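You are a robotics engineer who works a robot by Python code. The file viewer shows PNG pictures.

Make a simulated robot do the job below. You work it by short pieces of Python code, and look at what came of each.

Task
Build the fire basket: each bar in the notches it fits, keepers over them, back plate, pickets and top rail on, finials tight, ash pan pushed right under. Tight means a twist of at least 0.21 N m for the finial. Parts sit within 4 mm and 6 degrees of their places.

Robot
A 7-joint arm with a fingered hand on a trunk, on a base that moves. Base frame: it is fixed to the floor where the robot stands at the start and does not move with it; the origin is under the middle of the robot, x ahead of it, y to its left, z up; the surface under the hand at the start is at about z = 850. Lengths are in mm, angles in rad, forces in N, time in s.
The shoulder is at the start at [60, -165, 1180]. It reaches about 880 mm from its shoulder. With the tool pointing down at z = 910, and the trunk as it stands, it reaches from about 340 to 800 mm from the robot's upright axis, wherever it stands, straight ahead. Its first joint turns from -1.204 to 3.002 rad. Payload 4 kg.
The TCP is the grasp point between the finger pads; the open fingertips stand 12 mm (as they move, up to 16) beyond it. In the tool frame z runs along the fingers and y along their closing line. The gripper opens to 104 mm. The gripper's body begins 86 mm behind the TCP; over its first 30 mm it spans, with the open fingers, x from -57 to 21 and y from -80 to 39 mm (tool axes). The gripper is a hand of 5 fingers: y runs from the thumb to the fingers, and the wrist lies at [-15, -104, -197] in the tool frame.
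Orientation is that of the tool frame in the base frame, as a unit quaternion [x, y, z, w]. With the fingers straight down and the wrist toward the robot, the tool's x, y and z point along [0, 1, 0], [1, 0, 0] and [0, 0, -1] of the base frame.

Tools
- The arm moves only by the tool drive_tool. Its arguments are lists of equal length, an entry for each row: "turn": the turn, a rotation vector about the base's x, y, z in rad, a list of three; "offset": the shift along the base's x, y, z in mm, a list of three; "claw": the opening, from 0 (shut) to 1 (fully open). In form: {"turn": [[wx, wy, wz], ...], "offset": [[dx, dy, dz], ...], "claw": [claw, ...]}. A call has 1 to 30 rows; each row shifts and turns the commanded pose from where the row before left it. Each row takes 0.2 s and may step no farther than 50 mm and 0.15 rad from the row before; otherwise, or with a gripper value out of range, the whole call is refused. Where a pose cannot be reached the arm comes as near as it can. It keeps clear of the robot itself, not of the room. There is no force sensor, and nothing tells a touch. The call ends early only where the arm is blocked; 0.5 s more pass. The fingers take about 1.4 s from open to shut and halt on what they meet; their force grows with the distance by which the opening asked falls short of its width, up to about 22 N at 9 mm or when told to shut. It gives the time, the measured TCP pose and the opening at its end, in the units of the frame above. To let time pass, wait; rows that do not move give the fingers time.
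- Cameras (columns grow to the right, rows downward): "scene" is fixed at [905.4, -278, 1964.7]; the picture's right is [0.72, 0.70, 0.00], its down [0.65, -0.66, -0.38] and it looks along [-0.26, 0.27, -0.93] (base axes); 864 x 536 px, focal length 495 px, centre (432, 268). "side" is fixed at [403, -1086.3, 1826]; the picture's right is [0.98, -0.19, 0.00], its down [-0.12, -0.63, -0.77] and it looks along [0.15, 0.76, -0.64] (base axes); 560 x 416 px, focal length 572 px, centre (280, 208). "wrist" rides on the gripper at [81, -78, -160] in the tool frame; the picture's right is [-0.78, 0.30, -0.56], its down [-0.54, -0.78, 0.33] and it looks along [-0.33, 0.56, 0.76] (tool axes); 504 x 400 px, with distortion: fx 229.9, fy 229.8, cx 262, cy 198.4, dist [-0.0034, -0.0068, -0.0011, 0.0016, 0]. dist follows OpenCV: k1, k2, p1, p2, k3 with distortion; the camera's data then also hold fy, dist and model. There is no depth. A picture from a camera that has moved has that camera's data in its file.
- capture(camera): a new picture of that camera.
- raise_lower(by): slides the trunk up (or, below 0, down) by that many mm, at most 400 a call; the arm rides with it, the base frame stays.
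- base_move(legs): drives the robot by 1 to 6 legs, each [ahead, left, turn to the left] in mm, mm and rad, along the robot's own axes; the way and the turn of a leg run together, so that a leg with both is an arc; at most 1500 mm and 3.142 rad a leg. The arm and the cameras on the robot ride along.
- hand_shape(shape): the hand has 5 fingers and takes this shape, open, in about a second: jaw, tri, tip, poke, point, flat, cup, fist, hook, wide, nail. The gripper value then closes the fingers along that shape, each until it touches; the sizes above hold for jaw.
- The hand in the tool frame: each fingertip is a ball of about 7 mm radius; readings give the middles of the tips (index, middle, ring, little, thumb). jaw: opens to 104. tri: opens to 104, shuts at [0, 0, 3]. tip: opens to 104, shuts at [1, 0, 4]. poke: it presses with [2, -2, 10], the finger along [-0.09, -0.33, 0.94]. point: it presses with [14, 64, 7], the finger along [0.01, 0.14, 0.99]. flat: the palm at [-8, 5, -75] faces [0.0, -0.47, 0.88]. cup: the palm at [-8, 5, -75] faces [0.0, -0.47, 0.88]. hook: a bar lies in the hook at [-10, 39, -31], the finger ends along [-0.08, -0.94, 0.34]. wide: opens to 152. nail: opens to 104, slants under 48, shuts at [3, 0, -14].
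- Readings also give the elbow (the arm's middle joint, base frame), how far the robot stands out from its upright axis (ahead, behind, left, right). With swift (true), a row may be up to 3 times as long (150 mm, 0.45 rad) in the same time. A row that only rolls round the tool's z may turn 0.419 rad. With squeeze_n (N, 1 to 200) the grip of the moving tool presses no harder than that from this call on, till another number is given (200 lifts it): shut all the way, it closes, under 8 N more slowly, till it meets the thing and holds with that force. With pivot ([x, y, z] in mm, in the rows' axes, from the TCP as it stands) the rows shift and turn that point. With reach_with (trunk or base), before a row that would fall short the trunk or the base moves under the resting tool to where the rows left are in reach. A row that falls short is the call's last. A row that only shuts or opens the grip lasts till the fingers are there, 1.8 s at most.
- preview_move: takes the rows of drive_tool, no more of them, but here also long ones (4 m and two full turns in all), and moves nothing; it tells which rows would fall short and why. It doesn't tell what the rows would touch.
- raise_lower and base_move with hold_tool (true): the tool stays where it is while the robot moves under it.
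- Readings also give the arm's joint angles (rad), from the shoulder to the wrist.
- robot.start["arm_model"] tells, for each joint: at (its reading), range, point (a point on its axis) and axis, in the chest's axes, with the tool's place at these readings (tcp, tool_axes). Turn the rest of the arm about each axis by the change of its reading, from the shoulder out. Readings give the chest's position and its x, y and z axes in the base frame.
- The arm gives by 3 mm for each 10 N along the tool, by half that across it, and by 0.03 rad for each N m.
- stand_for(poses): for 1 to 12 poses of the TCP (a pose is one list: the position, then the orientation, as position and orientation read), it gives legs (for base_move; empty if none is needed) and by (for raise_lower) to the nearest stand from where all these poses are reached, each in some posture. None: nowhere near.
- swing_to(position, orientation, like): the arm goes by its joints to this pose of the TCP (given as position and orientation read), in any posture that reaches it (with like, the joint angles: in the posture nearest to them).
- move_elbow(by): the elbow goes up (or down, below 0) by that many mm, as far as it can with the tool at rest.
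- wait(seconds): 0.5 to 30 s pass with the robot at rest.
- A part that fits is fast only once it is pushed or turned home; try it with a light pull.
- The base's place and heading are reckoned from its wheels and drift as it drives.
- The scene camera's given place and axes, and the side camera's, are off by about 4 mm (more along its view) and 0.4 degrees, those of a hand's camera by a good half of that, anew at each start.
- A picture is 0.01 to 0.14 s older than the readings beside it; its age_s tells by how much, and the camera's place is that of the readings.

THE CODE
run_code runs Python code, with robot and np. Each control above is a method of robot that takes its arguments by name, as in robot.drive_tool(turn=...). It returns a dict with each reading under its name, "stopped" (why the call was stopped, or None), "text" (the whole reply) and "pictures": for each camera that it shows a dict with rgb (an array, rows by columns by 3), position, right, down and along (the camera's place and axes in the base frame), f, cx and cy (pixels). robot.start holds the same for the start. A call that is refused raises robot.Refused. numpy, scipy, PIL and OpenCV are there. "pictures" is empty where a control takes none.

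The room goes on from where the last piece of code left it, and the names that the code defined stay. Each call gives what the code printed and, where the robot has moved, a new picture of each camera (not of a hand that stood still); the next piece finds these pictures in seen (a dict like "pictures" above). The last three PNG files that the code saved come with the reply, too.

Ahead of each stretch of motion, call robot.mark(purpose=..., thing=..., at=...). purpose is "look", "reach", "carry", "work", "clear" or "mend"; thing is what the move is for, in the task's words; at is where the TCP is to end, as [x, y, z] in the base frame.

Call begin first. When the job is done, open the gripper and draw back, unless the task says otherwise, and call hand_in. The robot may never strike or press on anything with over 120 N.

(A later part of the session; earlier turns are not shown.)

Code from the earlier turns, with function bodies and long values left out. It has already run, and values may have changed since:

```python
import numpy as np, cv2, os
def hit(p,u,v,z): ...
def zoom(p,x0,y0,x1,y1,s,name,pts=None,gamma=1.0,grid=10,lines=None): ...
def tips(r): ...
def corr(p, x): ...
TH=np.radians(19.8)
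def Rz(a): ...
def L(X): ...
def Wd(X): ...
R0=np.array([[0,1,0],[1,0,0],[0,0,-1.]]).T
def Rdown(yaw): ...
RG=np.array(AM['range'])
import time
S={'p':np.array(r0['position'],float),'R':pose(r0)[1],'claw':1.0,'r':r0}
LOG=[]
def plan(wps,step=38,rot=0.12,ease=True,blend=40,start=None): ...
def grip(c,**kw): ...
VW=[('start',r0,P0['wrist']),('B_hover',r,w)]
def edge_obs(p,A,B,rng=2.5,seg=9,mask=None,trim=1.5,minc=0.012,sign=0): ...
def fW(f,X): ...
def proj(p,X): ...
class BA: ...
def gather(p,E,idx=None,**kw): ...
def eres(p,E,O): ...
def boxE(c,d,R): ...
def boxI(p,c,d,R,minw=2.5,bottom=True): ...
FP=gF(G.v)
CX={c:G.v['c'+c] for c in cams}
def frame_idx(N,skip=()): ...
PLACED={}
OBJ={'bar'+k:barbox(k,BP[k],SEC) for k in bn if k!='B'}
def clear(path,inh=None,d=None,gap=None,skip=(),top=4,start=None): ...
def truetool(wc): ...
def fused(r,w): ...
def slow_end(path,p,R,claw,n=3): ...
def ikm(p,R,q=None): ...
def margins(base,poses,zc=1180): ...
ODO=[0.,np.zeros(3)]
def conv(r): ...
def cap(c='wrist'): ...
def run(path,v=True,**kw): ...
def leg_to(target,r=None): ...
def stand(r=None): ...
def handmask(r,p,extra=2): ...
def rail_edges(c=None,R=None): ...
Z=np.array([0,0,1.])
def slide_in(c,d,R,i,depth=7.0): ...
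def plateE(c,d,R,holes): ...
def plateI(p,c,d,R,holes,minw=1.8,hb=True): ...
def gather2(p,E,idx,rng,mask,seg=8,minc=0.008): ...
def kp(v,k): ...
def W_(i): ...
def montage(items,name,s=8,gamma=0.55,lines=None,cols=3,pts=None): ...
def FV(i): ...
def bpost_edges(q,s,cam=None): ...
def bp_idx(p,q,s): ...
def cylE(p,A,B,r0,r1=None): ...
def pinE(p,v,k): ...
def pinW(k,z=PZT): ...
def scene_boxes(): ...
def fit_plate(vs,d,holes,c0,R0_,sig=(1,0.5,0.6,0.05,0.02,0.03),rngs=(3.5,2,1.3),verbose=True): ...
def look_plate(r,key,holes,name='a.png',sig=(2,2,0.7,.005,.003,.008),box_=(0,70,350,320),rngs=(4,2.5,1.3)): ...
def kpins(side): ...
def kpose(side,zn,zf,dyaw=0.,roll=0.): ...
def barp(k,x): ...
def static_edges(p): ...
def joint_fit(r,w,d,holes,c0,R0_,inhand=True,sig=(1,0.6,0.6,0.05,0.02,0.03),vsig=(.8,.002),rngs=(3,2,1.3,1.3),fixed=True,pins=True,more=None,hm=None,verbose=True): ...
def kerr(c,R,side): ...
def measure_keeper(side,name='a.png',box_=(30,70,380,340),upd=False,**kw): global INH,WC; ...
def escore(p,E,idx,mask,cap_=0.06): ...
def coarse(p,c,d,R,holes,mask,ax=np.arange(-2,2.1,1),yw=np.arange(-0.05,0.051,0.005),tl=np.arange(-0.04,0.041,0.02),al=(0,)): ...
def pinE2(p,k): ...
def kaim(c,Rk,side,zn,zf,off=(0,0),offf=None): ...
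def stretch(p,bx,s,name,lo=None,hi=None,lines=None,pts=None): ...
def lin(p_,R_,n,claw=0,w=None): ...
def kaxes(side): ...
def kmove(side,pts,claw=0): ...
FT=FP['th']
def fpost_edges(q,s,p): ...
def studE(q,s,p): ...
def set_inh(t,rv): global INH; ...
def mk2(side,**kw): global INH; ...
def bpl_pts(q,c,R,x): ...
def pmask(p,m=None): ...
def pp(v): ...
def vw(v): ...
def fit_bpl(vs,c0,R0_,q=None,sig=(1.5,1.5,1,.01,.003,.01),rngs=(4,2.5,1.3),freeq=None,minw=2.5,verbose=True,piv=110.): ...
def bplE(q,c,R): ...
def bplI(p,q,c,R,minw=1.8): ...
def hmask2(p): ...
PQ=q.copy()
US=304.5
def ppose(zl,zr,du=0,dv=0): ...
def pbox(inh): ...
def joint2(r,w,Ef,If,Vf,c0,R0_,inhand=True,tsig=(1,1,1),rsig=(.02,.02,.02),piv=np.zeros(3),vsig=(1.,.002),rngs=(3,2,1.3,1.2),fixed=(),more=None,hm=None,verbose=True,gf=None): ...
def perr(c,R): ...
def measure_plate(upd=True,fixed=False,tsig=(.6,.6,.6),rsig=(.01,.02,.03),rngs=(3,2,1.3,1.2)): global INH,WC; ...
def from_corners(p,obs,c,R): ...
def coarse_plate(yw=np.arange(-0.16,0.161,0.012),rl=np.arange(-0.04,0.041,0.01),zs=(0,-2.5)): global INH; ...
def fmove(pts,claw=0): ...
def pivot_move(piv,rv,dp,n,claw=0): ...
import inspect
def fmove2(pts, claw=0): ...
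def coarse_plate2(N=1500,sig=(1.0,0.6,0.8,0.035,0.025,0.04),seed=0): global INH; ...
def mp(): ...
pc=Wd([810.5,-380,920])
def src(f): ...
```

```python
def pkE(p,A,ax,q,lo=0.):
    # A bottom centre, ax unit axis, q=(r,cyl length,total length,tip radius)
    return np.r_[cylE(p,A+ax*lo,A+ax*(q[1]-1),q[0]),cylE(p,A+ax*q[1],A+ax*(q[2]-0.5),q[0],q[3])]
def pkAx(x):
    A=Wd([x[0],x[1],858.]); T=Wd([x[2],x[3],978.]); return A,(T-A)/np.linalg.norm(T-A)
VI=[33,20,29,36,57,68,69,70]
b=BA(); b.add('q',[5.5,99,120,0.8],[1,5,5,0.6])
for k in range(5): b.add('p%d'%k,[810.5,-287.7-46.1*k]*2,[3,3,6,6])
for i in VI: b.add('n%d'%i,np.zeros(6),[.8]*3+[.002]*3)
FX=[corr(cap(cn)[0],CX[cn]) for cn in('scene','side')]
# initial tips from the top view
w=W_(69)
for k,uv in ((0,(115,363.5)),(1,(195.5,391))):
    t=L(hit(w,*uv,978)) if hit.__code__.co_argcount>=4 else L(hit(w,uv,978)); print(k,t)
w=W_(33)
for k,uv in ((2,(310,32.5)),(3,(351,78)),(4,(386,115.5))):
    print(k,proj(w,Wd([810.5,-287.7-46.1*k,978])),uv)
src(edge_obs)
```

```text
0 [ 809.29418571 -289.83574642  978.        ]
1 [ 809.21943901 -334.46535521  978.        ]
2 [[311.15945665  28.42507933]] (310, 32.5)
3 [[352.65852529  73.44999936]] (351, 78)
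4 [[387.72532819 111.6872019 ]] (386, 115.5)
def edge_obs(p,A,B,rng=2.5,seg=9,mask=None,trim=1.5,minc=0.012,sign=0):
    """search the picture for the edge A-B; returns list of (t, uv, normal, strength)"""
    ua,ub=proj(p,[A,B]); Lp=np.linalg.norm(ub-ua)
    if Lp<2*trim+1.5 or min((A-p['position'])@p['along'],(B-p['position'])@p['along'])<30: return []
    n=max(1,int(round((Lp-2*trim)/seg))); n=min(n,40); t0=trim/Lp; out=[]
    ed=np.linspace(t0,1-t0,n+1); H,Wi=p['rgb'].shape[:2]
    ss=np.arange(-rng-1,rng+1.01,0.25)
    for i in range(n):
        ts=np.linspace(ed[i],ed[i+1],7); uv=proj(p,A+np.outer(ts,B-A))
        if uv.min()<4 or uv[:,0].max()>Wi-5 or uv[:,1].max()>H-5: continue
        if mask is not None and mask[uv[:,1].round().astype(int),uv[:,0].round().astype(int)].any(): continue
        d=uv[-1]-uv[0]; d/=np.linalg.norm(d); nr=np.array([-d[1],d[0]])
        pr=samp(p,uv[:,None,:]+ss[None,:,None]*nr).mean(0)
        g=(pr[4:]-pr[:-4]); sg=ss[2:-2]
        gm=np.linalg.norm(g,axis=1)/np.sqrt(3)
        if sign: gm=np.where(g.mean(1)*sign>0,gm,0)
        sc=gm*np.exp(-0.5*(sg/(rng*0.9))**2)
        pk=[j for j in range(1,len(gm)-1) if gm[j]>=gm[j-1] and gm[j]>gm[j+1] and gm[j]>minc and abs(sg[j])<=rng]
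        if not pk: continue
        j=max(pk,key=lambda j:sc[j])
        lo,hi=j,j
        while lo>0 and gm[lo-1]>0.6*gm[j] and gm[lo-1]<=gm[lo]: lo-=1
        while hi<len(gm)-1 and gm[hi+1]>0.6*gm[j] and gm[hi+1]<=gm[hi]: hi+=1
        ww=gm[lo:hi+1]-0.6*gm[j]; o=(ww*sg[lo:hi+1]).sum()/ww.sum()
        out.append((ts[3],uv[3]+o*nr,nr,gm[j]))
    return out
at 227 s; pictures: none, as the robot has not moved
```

```python
b.v['q']=np.array([5.5,98,118,0.8])
b.v['p0'][2:]=[809.3,-289.5]; b.v['p1'][2:]=[809.2,-334.4]
HM={i:handmask(VW[i][1],VW[i][2]) for i in VI}
def allE(p,v): return np.concatenate([pkE(p,*pkAx(v['p%d'%k]),v['q'],lo=27) for k in range(5)])
for rng in (3,2,1.5,1.2):
    P_={i:corr(VW[i][2],CX['wrist']+b.v['n%d'%i]) for i in VI}
    O={i:gather(P_[i],allE(P_[i],b.v),rng=rng,seg=8,mask=HM[i],trim=0.6,minc=0.012) for i in VI}
    Of=[gather(q,allE(q,b.v),[4*k+j for k in range(5) for j in (0,1)],rng=1.2,seg=8,trim=0.6,minc=0.02) for q in FX[1:]]
    def fun(v):
        out=[]
        for i in VI: p=corr(VW[i][2],CX['wrist']+v['n%d'%i]); out.append(eres(p,allE(p,v),O[i])/0.35)
        return out+[eres(q,allE(q,v),o)/0.8 for q,o in zip(FX[1:],Of)]
    b.solve(fun,nfev=6)
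print([ (len(x),round(float(np.sqrt(np.mean(x**2))),1)) for x in fun(b.v)])
print(b.v['q'],b.sd['q'])
for k in range(5): print(b.v['p%d'%k].round(2),b.sd['p%d'%k].round(2))
for i in VI: print(i,b.v['n%d'%i][:3].round(2),(b.v['n%d'%i][3:]*1000).round(1))
P_={i:corr(VW[i][2],CX['wrist']+b.v['n%d'%i]) for i in VI}
zoom(P_[33],130,0,430,200,4.2,'a.png',gamma=0.6,grid=20,lines=allE(P_[33],b.v))
zoom(P_[69],70,290,330,400,5,'b.png',gamma=0.6,grid=20,lines=allE(P_[69],b.v))
PKQ=b.v['q'].copy(); PK=[pkAx(b.v['p%d'%k]) for k in range(5)]
```

```text
[(92, 0.7), (84, 0.5), (78, 0.6), (57, 0.4), (10, 0.8), (32, 1.4), (29, 1.2), (32, 1.1), (30, 0.2)]
[  5.52713598 100.80047335 120.69009198   0.81177875] [0.02284359 0.58445046 2.23721286 0.53969582]
[ 810.42 -288.5   810.26 -289.19] [0.66 0.46 0.45 0.41]
[ 809.91 -334.55  808.9  -335.85] [0.43 0.37 0.35 0.33]
[ 810.15 -381.03  808.73 -381.42] [0.4  0.34 0.35 0.31]
[ 809.03 -427.15  809.55 -427.37] [0.49 0.37 0.47 0.33]
[ 808.08 -472.44  810.41 -473.87] [0.7  0.49 0.83 0.48]
33 [ 0.31 -0.63 -0.33] [ 0.8 -0.5  1.3]
20 [ 0.65 -0.86  0.57] [ 1.1  0.6 -0.6]
29 [ 0.19  0.67 -0.86] [ 0.1 -0.1  0.7]
36 [-0.44  0.66 -0.55] [-0.6 -0.8  0.1]
57 [ 0.37 -0.36 -0.18] [ 0.8  0.9 -0. ]
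68 [-0.25 -0.21  0.44] [-0.3  1.2  0.9]
69 [-0.48  0.42  0.37] [ 1.8  0.6 -1.2]
70 [-0.15 -0.27  1.04] [ 0.5  0.1 -0.1]
at 227 s; pictures: a.png, b.png
```

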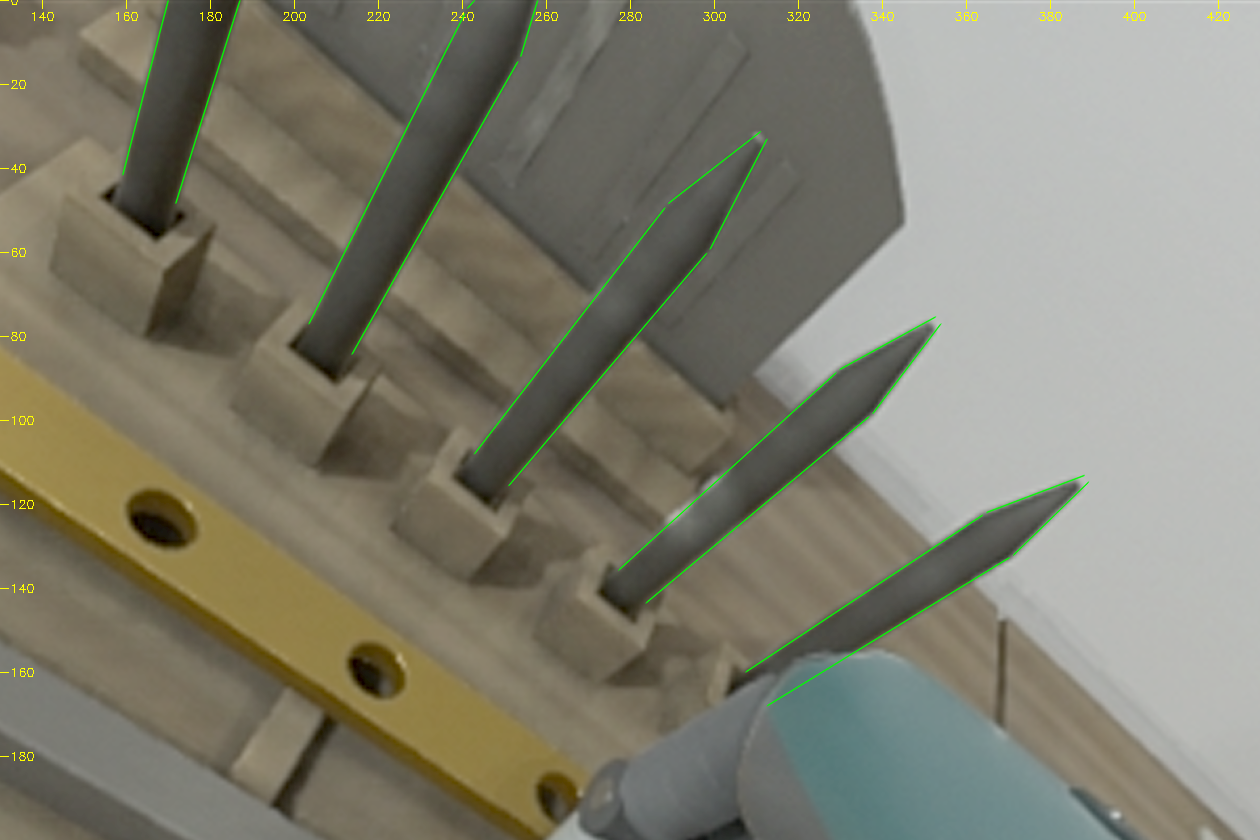

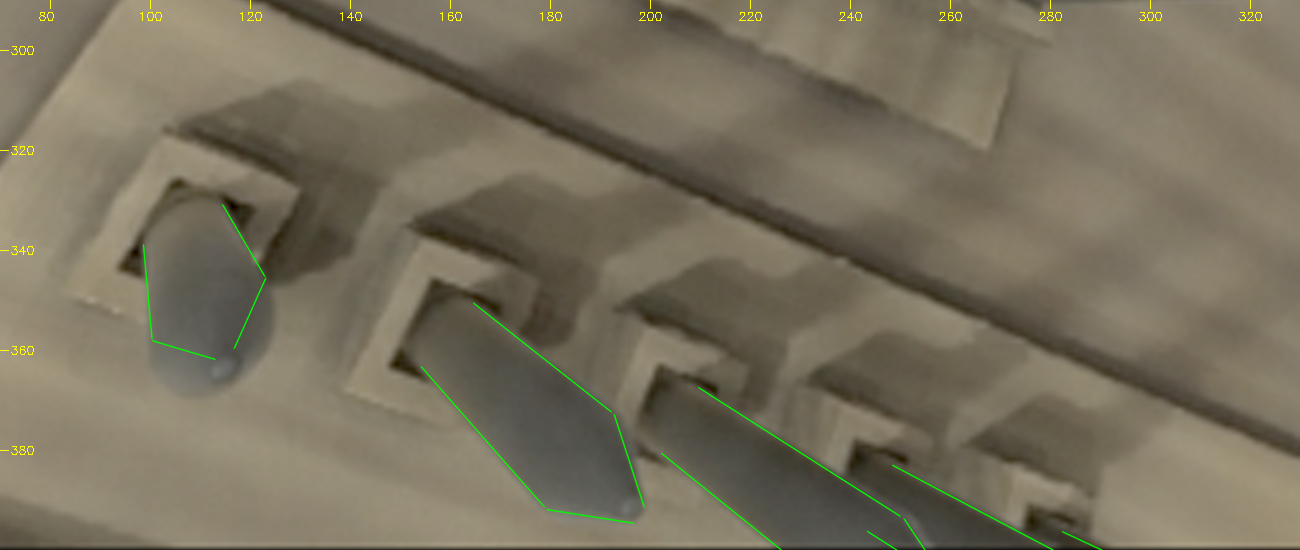

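```python
for i,l in enumerate(LOG):
    f=l['fingertips']; print(i,l['clock'],l['shape'],l['finger_gap'],f[0],f[1],f[4])
```

```text
0 3.4 tri 41.4 [8.3, 28.1, 4.1] [-8.6, 28.4, 4.3] [-0.2, -29.0, 3.5]
1 4.7 tri 27.2 [8.6, 18.9, 4.4] [-8.6, 20.7, 2.4] [0.6, -18.2, 2.3]
2 5.9 tri 19.1 [9.2, 16.1, 4.5] [-8.8, 16.9, 4.5] [-0.6, -17.1, 2.4]
3 7.2 tri 8.5 [9.5, 11.1, 4.2] [-7.9, 10.6, 2.8] [0.2, -12.2, 2.2]
4 12.1 tri 8.1 [9.5, 11.1, 4.2] [-8.5, 11.4, 3.7] [0.2, -12.2, 2.2]
5 12.9 tri 8.1 [9.5, 11.1, 4.2] [-8.5, 11.4, 3.7] [0.2, -12.2, 2.2]
6 14.0 tri 8.3 [9.5, 11.1, 4.2] [-8.5, 11.4, 3.7] [0.2, -12.2, 2.2]
7 15.0 tri 8.3 [9.5, 11.1, 4.2] [-8.5, 11.4, 3.7] [0.2, -12.2, 2.2]
8 16.5 tri 20.6 [8.2, 16.7, 3.6] [-9.5, 17.6, 4.0] [-0.1, -17.2, 2.5]
9 20.3 tri 20.6 [8.2, 16.7, 3.6] [-9.5, 17.6, 4.0] [-0.1, -17.2, 2.5]
10 21.6 tri 20.6 [8.2, 16.7, 3.6] [-9.5, 17.6, 4.0] [-0.1, -17.2, 2.5]
11 22.9 tri 10.2 [8.3, 10.7, 5.1] [-7.5, 10.9, 4.3] [-0.3, -12.3, 1.7]
12 27.1 tri 9.5 [7.1, 12.5, 3.8] [-7.5, 10.9, 4.3] [-0.3, -12.3, 1.7]
13 27.8 tri 9.5 [7.1, 12.5, 3.8] [-7.5, 10.9, 4.3] [-0.3, -12.3, 1.7]
14 28.3 tri 9.5 [7.1, 12.5, 3.8] [-7.5, 10.9, 4.3] [-0.3, -12.3, 1.7]
15 29.8 tri 8.3 [9.0, 11.4, 4.4] [-7.5, 10.9, 4.3] [-0.3, -12.3, 1.7]
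16 31.4 tri 15.5 [9.8, 14.8, 4.5] [-7.4, 14.3, 3.9] [-0.1, -15.8, 2.7]
17 35.5 tri 22.0 [9.3, 18.1, 3.7] [-7.8, 18.4, 4.2] [0.4, -19.1, 2.4]
18 37.5 tri 9.1 [8.8, 11.1, 3.8] [-7.9, 10.9, 3.1] [0.1, -12.6, 2.7]
19 41.8 tri 8.6 [8.8, 11.1, 3.8] [-8.2, 10.6, 3.5] [0.1, -12.6, 2.7]
20 43.1 tri 8.5 [8.8, 11.1, 3.8] [-8.2, 10.6, 3.5] [0.1, -12.6, 2.7]
21 44.4 tri 8.5 [8.8, 11.1, 3.8] [-8.2, 10.6, 3.5] [0.1, -12.6, 2.7]
22 45.7 tri 8.6 [8.8, 11.1, 3.8] [-8.2, 10.6, 3.5] [0.1, -12.6, 2.7]
23 47.8 tri 20.7 [7.5, 17.0, 3.4] [-7.9, 17.0, 3.1] [0.2, -18.8, 2.5]
24 58.6 tri 21.4 [7.5, 17.0, 3.4] [-7.9, 17.0, 3.1] [0.2, -18.8, 2.5]
25 59.9 tri 6.6 [10.2, 9.6, 4.1] [-8.5, 9.9, 3.3] [-0.6, -13.2, 2.3]
26 63.9 tri 6.3 [8.9, 9.1, 4.1] [-8.8, 10.8, 3.8] [-0.6, -13.2, 2.3]
27 64.5 tri 6.3 [8.9, 9.1, 4.1] [-8.8, 10.8, 3.8] [-0.6, -13.2, 2.3]
28 65.8 tri 6.4 [8.9, 9.1, 4.1] [-8.8, 10.8, 3.8] [-0.6, -13.2, 2.3]
29 67.4 tri 16.1 [8.9, 14.6, 3.5] [-8.8, 16.2, 3.8] [-0.6, -16.6, 3.3]
30 74.7 tri 16.8 [8.6, 16.2, 3.3] [-8.8, 16.2, 3.8] [-0.6, -16.6, 3.3]
31 75.9 tri 19.1 [8.4, 17.5, 3.4] [-8.4, 17.2, 3.9] [0.3, -18.4, 3.3]
32 77.9 tri 7.2 [8.7, 11.2, 3.7] [-9.1, 10.4, 3.3] [-0.6, -11.5, 3.0]
33 80.0 tri 7.1 [8.7, 11.2, 3.7] [-9.1, 10.4, 3.3] [-0.6, -11.5, 3.0]
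34 83.0 tri 19.5 [9.3, 17.2, 4.1] [-9.5, 16.3, 3.7] [-0.1, -17.2, 2.7]
35 85.1 tri 6.1 [8.6, 10.2, 3.8] [-8.9, 11.1, 3.8] [0.1, -12.0, 3.2]
36 91.1 tri 6.2 [8.6, 10.2, 3.8] [-9.3, 11.5, 3.9] [0.1, -12.0, 3.2]
37 91.7 tri 6.2 [8.6, 10.2, 3.8] [-9.3, 11.5, 3.9] [0.1, -12.0, 3.2]
38 92.4 tri 6.2 [8.6, 10.2, 3.8] [-9.3, 11.5, 3.9] [-1.7, -12.1, 3.2]
39 93.0 tri 6.2 [8.6, 10.2, 3.8] [-9.3, 11.5, 3.9] [-1.7, -12.1, 3.2]
40 94.5 tri 6.2 [8.6, 10.2, 3.8] [-9.3, 11.5, 3.9] [-1.7, -12.1, 3.2]
41 96.6 tri 17.3 [8.6, 15.5, 3.8] [-9.2, 16.8, 4.4] [-0.2, -17.4, 2.9]
42 99.7 tri 18.9 [9.1, 17.5, 4.0] [-9.0, 17.1, 4.2] [0.2, -18.5, 2.5]
43 100.8 tri 18.9 [9.1, 17.5, 4.0] [-9.0, 17.1, 4.2] [0.2, -18.5, 2.5]
44 102.3 tri 8.3 [8.8, 9.8, 4.3] [-8.6, 10.8, 4.0] [0.1, -12.7, 2.8]
45 106.6 tri 7.4 [10.2, 10.5, 5.0] [-7.7, 11.0, 4.7] [-0.1, -12.5, 2.4]
46 108.1 tri 8.1 [7.6, 10.8, 3.0] [-7.7, 11.0, 4.7] [-0.1, -12.5, 2.4]
47 108.8 tri 8.1 [7.6, 10.8, 3.0] [-7.7, 11.0, 4.7] [-0.1, -12.5, 2.4]
48 111.5 tri 16.6 [8.3, 14.4, 4.3] [-7.8, 15.0, 4.5] [-0.1, -16.9, 3.9]
49 115.6 tri 20.3 [9.8, 18.3, 4.1] [-9.1, 17.5, 4.8] [0.1, -17.4, 3.6]
50 116.7 tri 20.3 [9.8, 18.3, 4.1] [-9.1, 17.5, 4.8] [0.1, -17.4, 3.6]
51 118.0 tri 9.9 [8.5, 10.9, 4.3] [-9.2, 11.1, 3.3] [-0.2, -12.5, 2.2]
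52 122.7 tri 9.0 [8.5, 10.9, 4.3] [-8.6, 11.8, 4.5] [-0.4, -10.7, 2.3]
53 124.8 tri 8.9 [8.5, 10.9, 4.3] [-8.5, 11.6, 3.7] [0.0, -11.4, 2.4]
54 126.9 tri 16.3 [9.9, 15.0, 4.4] [-9.0, 15.2, 3.9] [-1.4, -16.4, 2.5]
55 130.8 tri 20.2 [8.7, 16.2, 4.2] [-9.1, 16.7, 4.5] [0.0, -18.5, 3.3]
56 132.2 tri 20.2 [8.7, 16.2, 4.2] [-9.1, 16.7, 4.5] [0.0, -18.5, 3.3]
57 133.1 tri 10.2 [9.4, 10.0, 4.2] [-9.2, 11.1, 3.6] [0.6, -13.8, 2.1]
58 137.2 tri 8.7 [8.2, 10.5, 4.0] [-9.6, 10.5, 4.0] [0.2, -12.0, 1.9]
59 137.8 tri 8.7 [8.2, 10.5, 4.0] [-9.6, 10.5, 4.0] [0.2, -12.0, 1.9]
60 138.9 tri 8.4 [8.2, 10.5, 4.0] [-9.6, 10.5, 4.0] [-1.4, -12.5, 1.7]
61 140.4 tri 17.7 [8.3, 14.9, 4.7] [-8.8, 15.9, 3.4] [-0.1, -16.3, 3.5]
62 143.7 tri 21.9 [9.3, 18.9, 3.9] [-7.5, 19.6, 3.7] [-0.9, -19.8, 3.1]
63 144.9 tri 23.6 [9.3, 18.9, 3.9] [-7.5, 19.6, 3.7] [0.7, -19.6, 2.4]
64 145.9 tri 16.0 [9.2, 12.7, 3.7] [-9.4, 12.9, 2.3] [0.2, -16.0, 3.0]
65 150.0 tri 13.6 [6.8, 15.0, 4.1] [-9.4, 12.9, 2.3] [0.2, -15.8, 1.9]
66 150.9 tri 13.6 [6.8, 15.0, 4.1] [-9.4, 12.9, 2.3] [0.2, -15.8, 1.9]
67 151.7 tri 13.6 [6.8, 15.0, 4.1] [-9.4, 12.9, 2.3] [0.2, -15.8, 1.9]
68 152.7 tri 13.6 [6.8, 15.0, 4.1] [-9.4, 12.9, 2.3] [0.2, -15.8, 1.9]
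69 153.6 tri 13.3 [7.2, 13.5, 4.3] [-9.4, 12.9, 2.3] [-1.4, -16.1, 3.7]
70 154.5 tri 13.3 [7.2, 13.5, 4.3] [-9.4, 12.9, 2.3] [-1.4, -16.1, 3.7]
71 155.4 tri 13.0 [7.2, 13.5, 4.3] [-9.4, 12.9, 2.3] [-1.4, -16.1, 3.7]
72 156.5 tri 13.0 [7.2, 13.5, 4.3] [-9.4, 12.9, 2.3] [-1.4, -16.1, 3.7]
73 158.8 tri 25.3 [9.1, 20.6, 3.6] [-8.9, 20.8, 4.0] [1.2, -20.2, 4.3]
74 162.8 tri 25.2 [9.1, 20.6, 3.6] [-8.9, 20.8, 4.0] [0.2, -21.1, 3.8]
75 164.8 tri 25.6 [9.1, 20.6, 3.6] [-8.9, 20.8, 4.0] [0.0, -20.7, 3.0]
76 166.1 tri 15.9 [9.3, 13.4, 3.0] [-9.5, 14.4, 4.0] [0.0, -14.9, 2.0]
77 168.6 tri 15.0 [8.9, 12.7, 4.2] [-9.5, 14.4, 4.0] [0.0, -14.9, 2.0]
78 174.0 tri 14.1 [8.9, 12.7, 4.2] [-9.5, 14.4, 4.0] [1.4, -15.1, 1.7]
79 174.9 tri 13.8 [8.9, 12.7, 4.2] [-8.8, 14.2, 4.4] [-0.3, -14.8, 1.3]
80 176.3 tri 13.8 [8.9, 12.7, 4.2] [-8.8, 14.2, 4.4] [-0.3, -14.8, 1.3]
81 177.6 tri 14.0 [8.9, 12.7, 4.2] [-8.3, 14.3, 4.0] [0.7, -14.4, 2.4]
82 178.8 tri 14.0 [8.9, 12.7, 4.2] [-8.3, 14.3, 4.0] [0.7, -14.4, 2.4]
83 180.4 tri 14.0 [8.9, 12.7, 4.2] [-8.3, 14.3, 4.0] [0.7, -14.4, 2.4]
84 181.7 tri 14.0 [8.9, 12.7, 4.2] [-8.3, 14.3, 4.0] [0.7, -14.4, 2.4]
85 184.0 tri 25.9 [9.3, 20.2, 4.3] [-9.5, 21.0, 4.5] [-0.1, -22.2, 2.5]
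86 188.6 tri 19.7 [7.9, 18.0, 4.1] [-9.7, 18.2, 4.4] [0.2, -18.2, 2.4]
87 191.2 tri 0.0 [9.8, 8.4, 5.3] [-4.9, 7.8, 3.6] [0.9, -8.9, 2.5]
88 193.5 tri 0.0 [9.8, 8.4, 5.3] [-4.9, 7.8, 3.6] [1.8, -8.5, 3.9]
89 198.8 tri 0.0 [7.6, 9.3, 4.0] [-5.3, 6.5, 3.8] [3.1, -9.1, 3.6]
90 200.3 tri 0.0 [7.6, 9.3, 4.0] [-10.6, 7.5, 4.7] [0.0, -8.6, 3.0]
91 201.6 tri 0.0 [8.6, 7.7, 4.3] [-7.3, 8.8, 4.6] [-0.2, -8.8, 3.1]
92 203.7 tri 0.0 [9.5, 8.1, 4.2] [-7.3, 8.8, 4.6] [-0.3, -8.9, 2.9]
93 204.6 tri 0.0 [9.5, 8.6, 4.4] [-6.9, 7.7, 4.7] [-0.3, -8.9, 2.9]
94 206.8 tri 0.0 [10.5, 8.2, 4.3] [-6.9, 7.7, 4.7] [0.5, -9.1, 3.5]
95 207.8 tri 0.0 [10.5, 8.2, 4.3] [-8.1, 6.3, 5.0] [2.3, -8.9, 2.7]
96 208.7 tri 0.0 [10.5, 8.2, 4.3] [-8.1, 6.3, 5.0] [2.3, -8.9, 2.7]
97 210.2 tri 0.0 [10.0, 7.8, 4.1] [-8.1, 6.3, 5.0] [2.3, -8.9, 2.7]
98 211.4 tri 0.0 [10.0, 7.8, 4.1] [-8.1, 6.3, 5.0] [1.8, -9.2, 3.5]
99 212.3 tri 0.0 [10.0, 7.8, 4.1] [-8.1, 6.3, 5.0] [1.8, -9.2, 3.5]
100 213.1 tri 0.0 [10.0, 7.8, 4.1] [-8.5, 7.1, 4.0] [1.8, -9.2, 3.5]
101 214.2 tri 0.0 [10.0, 7.8, 4.1] [-5.5, 6.8, 3.2] [2.6, -10.2, 4.4]
102 215.6 tri 0.0 [10.0, 7.8, 4.1] [-5.9, 6.5, 4.0] [2.6, -10.2, 4.4]
103 216.6 tri 0.0 [9.2, 8.3, 3.6] [-11.2, 6.3, 4.3] [1.2, -9.9, 4.6]
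104 218.5 tri 0.0 [10.2, 9.0, 4.5] [-7.5, 7.6, 4.6] [2.4, -9.4, 4.0]
105 219.4 tri 0.0 [7.0, 8.9, 4.0] [-11.2, 7.0, 5.6] [1.0, -9.0, 4.1]
106 221.2 tri 0.0 [8.5, 7.9, 4.0] [-7.0, 6.2, 4.3] [0.6, -9.6, 4.3]
107 222.7 tri 0.1 [10.6, 8.3, 3.9] [-14.5, 6.3, 4.6] [-1.8, -10.1, 4.3]
108 224.0 tri 0.0 [7.6, 9.1, 3.4] [-7.5, 7.8, 5.9] [-0.4, -9.0, 3.2]
109 225.6 tri 0.3 [10.0, 7.6, 3.5] [-15.1, 7.3, 4.0] [-0.4, -9.0, 3.2]
110 227.0 tri 0.0 [6.7, 8.0, 4.3] [-4.9, 6.6, 3.8] [-0.4, -9.0, 3.2]
at 227 s; pictures: none, as the robot has not moved
```

```python
st=stand(); print(np.round(st,3), RG.round(2).tolist())
yws=[0.3,0,-0.3,-0.6,-0.9,-1.2]
for v in (104,52,0,-52,-104):
    print('hole',v,[np.round(margins(st,[('',fW(FP,[0,v,z]),Rdown(FT+y)) for z in (992,1050)],1182).min(),2) for y in yws])
for k in range(5):
    print('pk',k,[np.round(margins(st,[('',np.r_[PK[k][0][:2],z],Rdown(FT+y)) for z in (947,1000)],1182).min(),2) for y in yws])
```

```text
[  40.535 -322.399    0.97 ] [[-1.15, 2.97], [-0.4, 2.57], [-2.57, 2.57], [0.03, 2.51], [-2.86, 2.86], [-2.01, 2.01], [-3.0, 3.0]]
hole 104 [np.float64(0.52), np.float64(0.42), np.float64(0.33), np.float64(0.26), np.float64(0.19), np.float64(0.14)]
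hole 52 [np.float64(0.48), np.float64(0.5), np.float64(0.42), np.float64(0.35), np.float64(0.3), np.float64(0.26)]
hole 0 [np.float64(0.3), np.float64(0.39), np.float64(0.48), np.float64(0.44), np.float64(0.39), np.float64(0.34)]
hole -52 [np.float64(0.13), np.float64(0.22), np.float64(0.32), np.float64(0.43), np.float64(0.41), np.float64(0.37)]
hole -104 [np.int64(-2), np.float64(0.05), np.float64(0.15), np.float64(0.26), np.float64(0.37), np.float64(0.37)]
pk 0 [np.float64(0.54), np.float64(0.79), np.float64(0.7), np.float64(0.58), np.float64(0.47), np.float64(0.29)]
pk 1 [np.float64(0.46), np.float64(0.79), np.float64(0.72), np.float64(0.59), np.float64(0.48), np.float64(0.38)]
pk 2 [np.float64(0.36), np.float64(0.75), np.float64(0.73), np.float64(0.6), np.float64(0.48), np.float64(0.39)]
pk 3 [np.float64(0.24), np.float64(0.66), np.float64(0.74), np.float64(0.62), np.float64(0.49), np.float64(0.4)]
pk 4 [np.float64(0.11), np.float64(0.56), np.float64(0.75), np.float64(0.64), np.float64(0.51), np.float64(0.41)]
at 227 s; pictures: none, as the robot has not moved
```

```python
robot.mark(purpose='clear',thing='back plate',at=(S['p']+Z*10).tolist())
p0=S['p'].copy()
r=run([(p0+Z*4,S['R'],0),(p0+Z*7,S['R'],0.12),(p0+Z*9,S['R'],0.26),(p0+Z*10,S['R'],0.26)])
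time.sleep(0.4)
w=fused(r,cap()[0]); VW.append(('plrel',r,w))
c0,R0_=ppose(-63,-63)
c,R,WC,E,b=joint2(r,w,lambda p,c,R:bplE(PQ,c,R),lambda p,c,R:bplI(p,PQ,c,R,2.5 if 'dist' in p else 9),lambda c,R:bplE(PQ,c,R)[:,0],c0,R0_,inhand=False,hm=handmask(r,w),tsig=(.6,1,4),rsig=(.02,.01,.004),rngs=(4,2.5,1.5,1.2))
print(perr(c,R).round(2), r['chest position'])
zoom(WC,60,130,360,360,4.2,'a.png',gamma=0.6,grid=20,lines=list(bplE(PQ,c0,R0_)))
zoom(WC,60,130,360,360,4.2,'b.png',gamma=0.6,grid=20)
```

```text
t=228.4 pos [ 657.5  182.5 1042.5] err [-0.8 -0.4  1.5] rot err [ 0.4 -3.8 -2.7] gap 27.8 q [ 1.85  0.57 -1.83  1.48 -2.02  1.42 -1.65] 
n [17, 29, 24, 51] rms [0.7, 1.3, 0.7, 0.7] view [ 0.19 -0.02 -0.85] [-1.1  2.5  0.1] 
 shift [ 0.19  2.03 -1.19] turn [ 8.3 -1.1  7.3] sd [0.27 0.27 0.82] [4.9 2.5 1.9] [0.47 0.43 0.32]
[[ -0.48   2.02 -63.43]
 [  0.87   2.03 -64.94]] [153.6, -283.1, 1181.5]
at 228 s; pictures: scene, wrist, side, a.png, b.png
```

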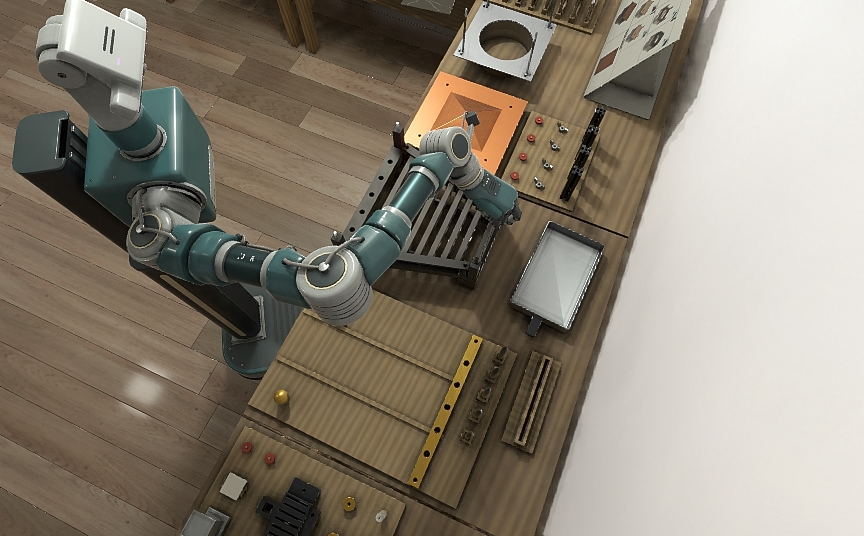

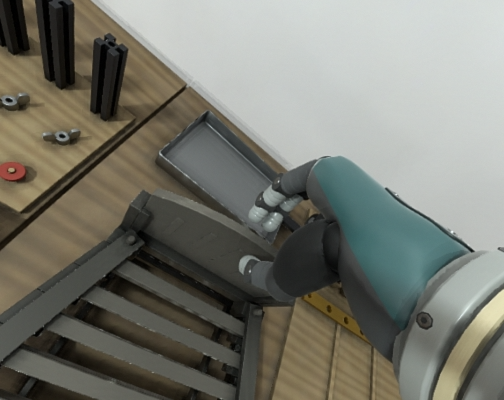

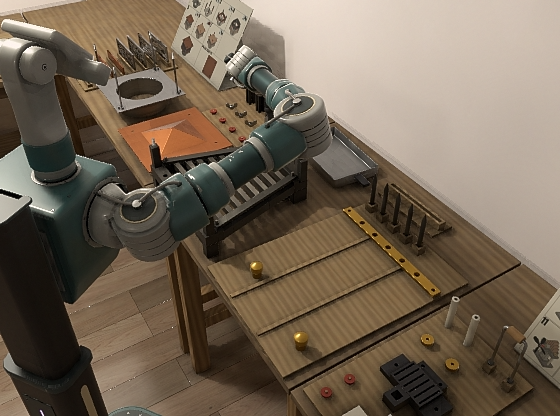

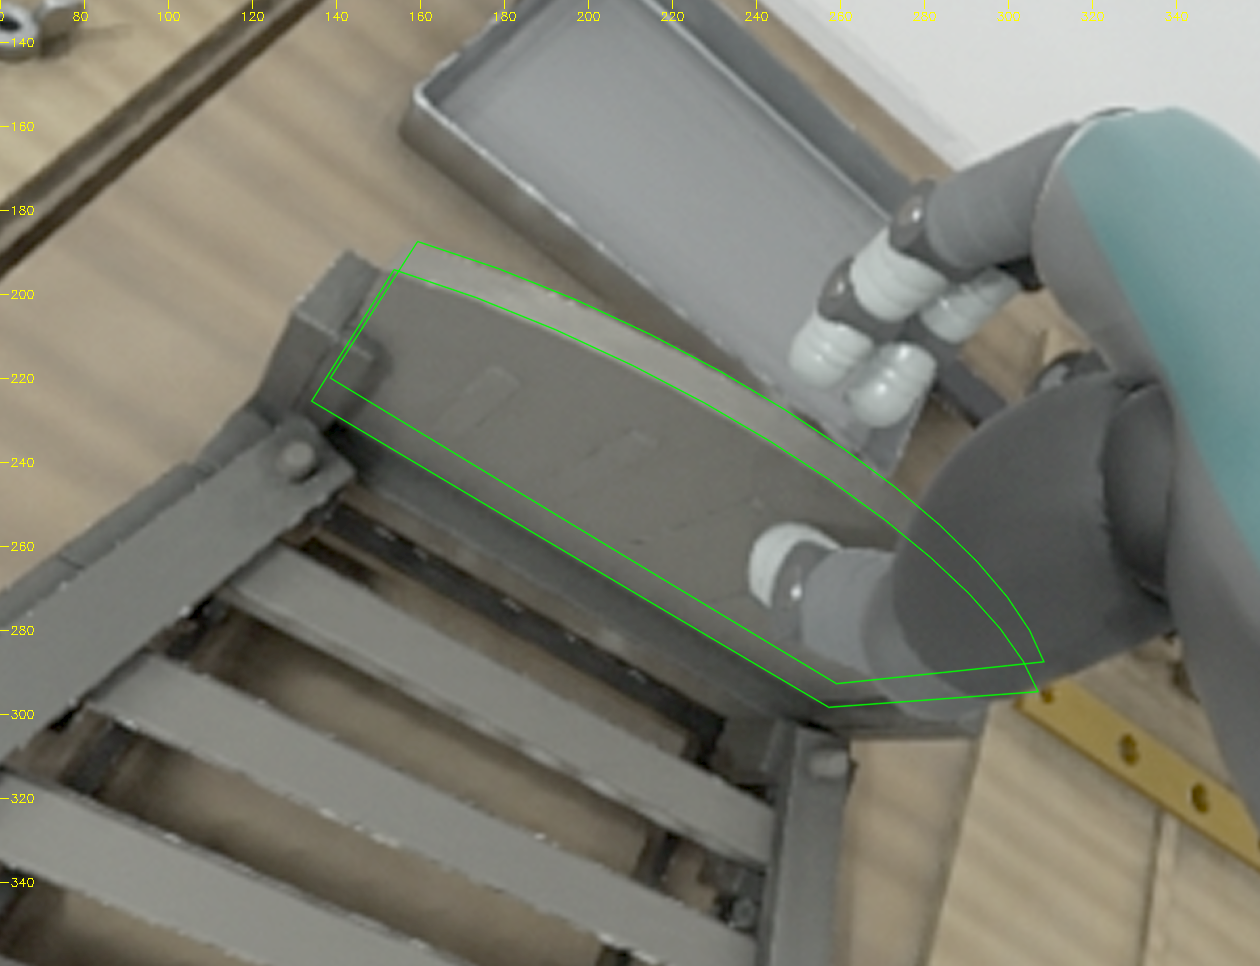

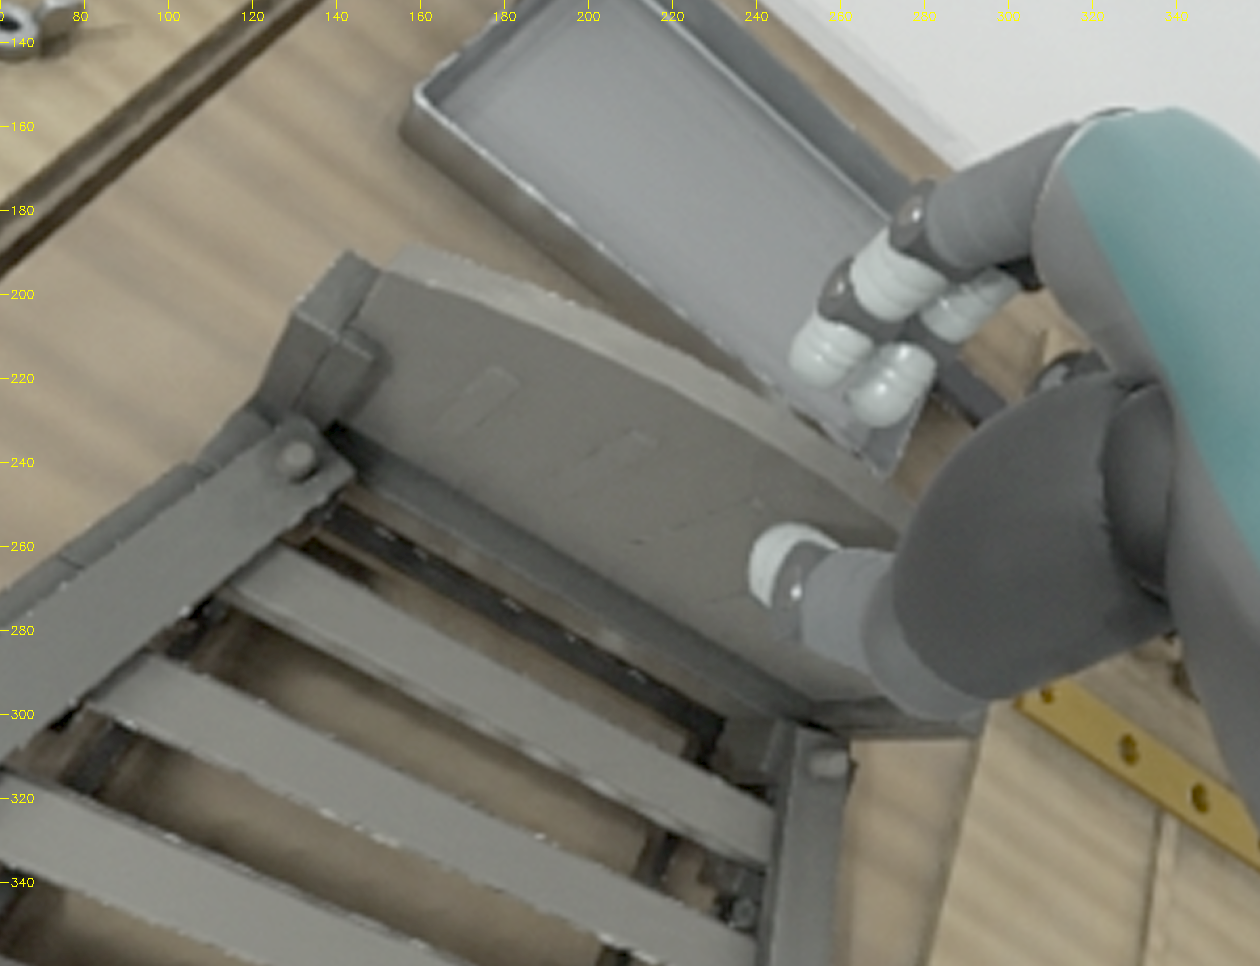

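```python
PLACED['plate']=(fW(FP,[US,0,916.6+61.7]),np.array([8,183,123.4]),Rz(FT))
for k in range(5):
    A,ax=PK[k]
    OBJ['pk%d'%(k+1)]=(A+ax*50,np.array([11,11,100.]),Rz(TH)); OBJ['pkt%d'%(k+1)]=(A+ax*110,np.array([6,6,20.]),Rz(TH))
GZ=947.; PKO=np.array([0,1.2,0])
def pkgrasp(k,yaw):
    A,ax=PK[k]; Rg=Rdown(yaw); return A+ax*((GZ-A[2])/ax[2])-Rg@PKO,Rg
pg,Rg=pkgrasp(4,FT)
path=plan([(S['p']+Z*45,S['R'],0.26),(pg+Z*110-Rg[:,1]*10,Rg,0.26),(pg+Z*45,Rg,0.26),(pg,Rg,0.26)],step=42,blend=45)
print(clear(path,top=5)); print(np.round([L(x[0]) for x in path]))
```

```text
clear: hand-pk5 7.7@13, hand-pkt5 9.2@13, hand-pplate 9.9@0, hand-pk4 28.0@13, hand-pkt4 30.8@13 of 15
7.715513777705565
[[ 681.  -51. 1064.]
 [ 689.  -79. 1084.]
 [ 700. -120. 1081.]
 [ 712. -160. 1078.]
 [ 723. -201. 1076.]
 [ 734. -241. 1073.]
 [ 745. -282. 1070.]
 [ 757. -322. 1067.]
 [ 768. -363. 1065.]
 [ 779. -403. 1062.]
 [ 790. -444. 1059.]
 [ 802. -473. 1035.]
 [ 808. -474.  993.]
 [ 809. -474.  962.]
 [ 809. -474.  947.]]
at 228 s; pictures: none, as the robot has not moved
```

```python
robot.mark(purpose='reach',thing='picket',at=pg.tolist())
r=run(slow_end(path[:-1],pg,Rg,0.26,n=2))
def look_pk(k,show=True):
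    time.sleep(0.5); r=S['r']; w=fused(r,cap()[0]); VW.append(('pk',r,w)); p=corr(w,CX['wrist']); hm=handmask(r,p)
    A,ax=PK[k]; b=BA(); b.add('t',np.zeros(3),[2,2,.01])
    for rng in (4,2,1.2):
        O=gather(p,pkE(p,A+b.v['t'],ax,PKQ,27),rng=rng,seg=6,mask=hm,trim=0.6,minc=0.008)
        b.solve(lambda v:[eres(p,pkE(p,A+v['t'],ax,PKQ,27),O)/0.35])
    pm,Rm=truetool(p); g=A+b.v['t']+ax*((pm[2]-3.5-A[2])/ax[2])
    print('n',len(O),'shift',b.v['t'].round(2),'sd',b.sd['t'].round(2),'rod in tool',(Rm.T@(g-pm)).round(2))
    if show:
        zoom(p,150,150,330,310,6.5,'a.png',gamma=0.6,grid=20,lines=list(pkE(p,A+b.v['t'],ax,PKQ,27)),pts=tips(r)); zoom(p,150,150,330,310,6.5,'b.png',gamma=0.6,grid=20)
    return Rm.T@(g-pm)
g=look_pk(4)
```

```text
t=233.0 pos [ 920.9 -171.7  947.5] err [-0.3 -0.   0.5] rot err [ 1.6 -1.1  2.6] gap 28.3 q [ 1.78  1.46 -1.91  1.47 -1.98  0.93 -2.35] 
n 10 shift [-0.81  0.15 -0.  ] sd [0.93 0.37 0.01] rod in tool [0.18 0.35 3.5 ]
at 233 s; pictures: scene, wrist, side, a.png, b.png
```

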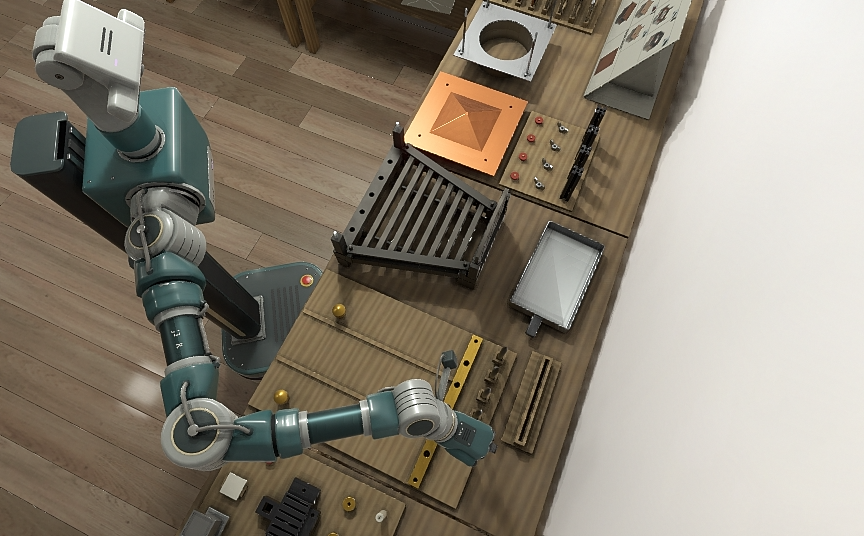

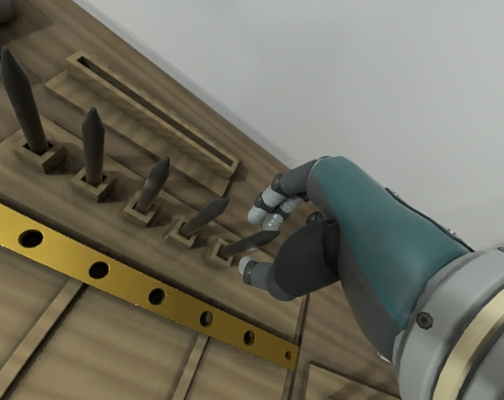

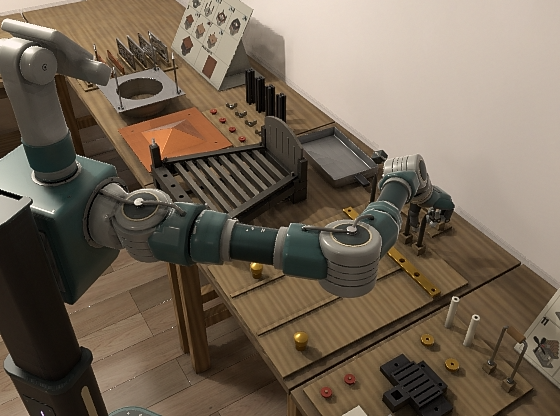

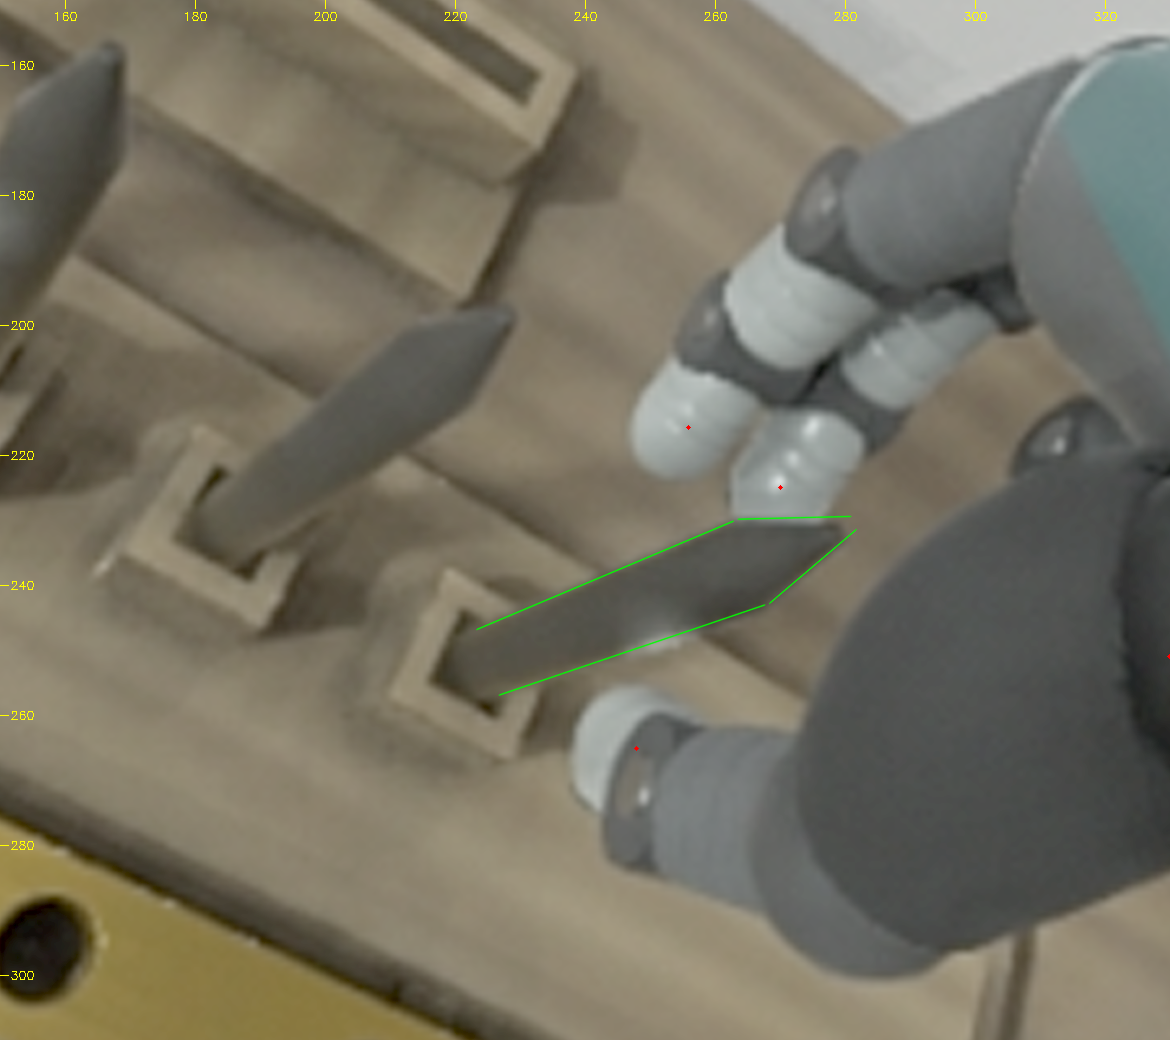

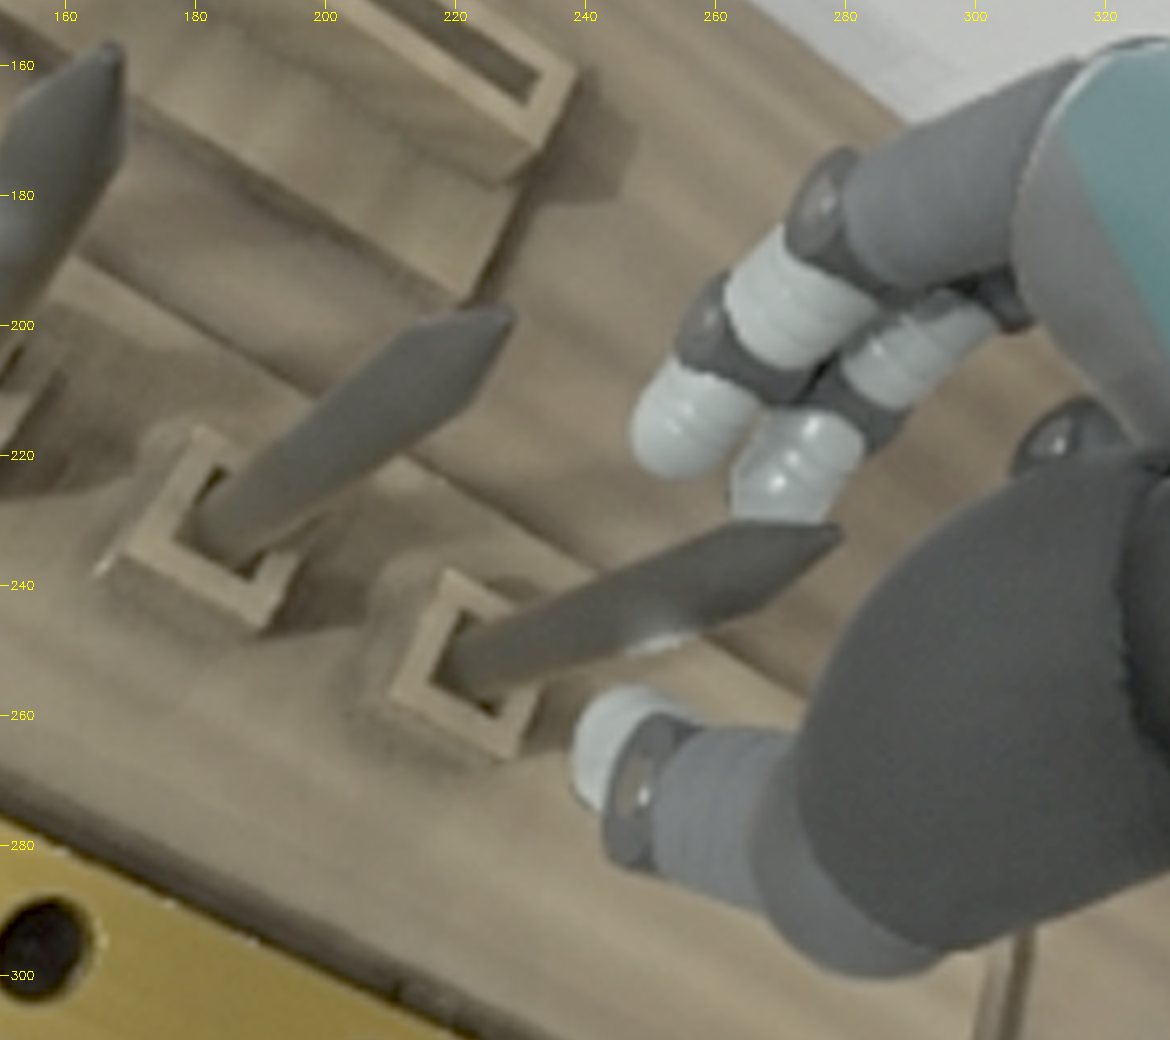

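```python
r=grip(0,squeeze_n=8); print(r['fingertips'],r['finger_gap'])
g=look_pk(4)
```

```text
t=234.5 pos [ 922.1 -172.5  947.7] err [ 0.9 -0.9  0.7] rot err [ 4.4 -0.6  2.6] gap 4.7 q [ 1.78  1.46 -1.91  1.47 -1.98  0.93 -2.35] 
[[8.4, 10.2, 4.2], [-9.0, 7.1, 3.0], [-26.2, -6.9, -57.3], [-36.2, -7.3, -64.0], [0.7, -10.2, 2.8]] 4.7
n 4 shift [-0.16  0.35  0.  ] sd [1.7  0.72 0.01] rod in tool [0.91 0.88 3.51]
at 234 s; pictures: scene, wrist, side, a.png, b.png
```

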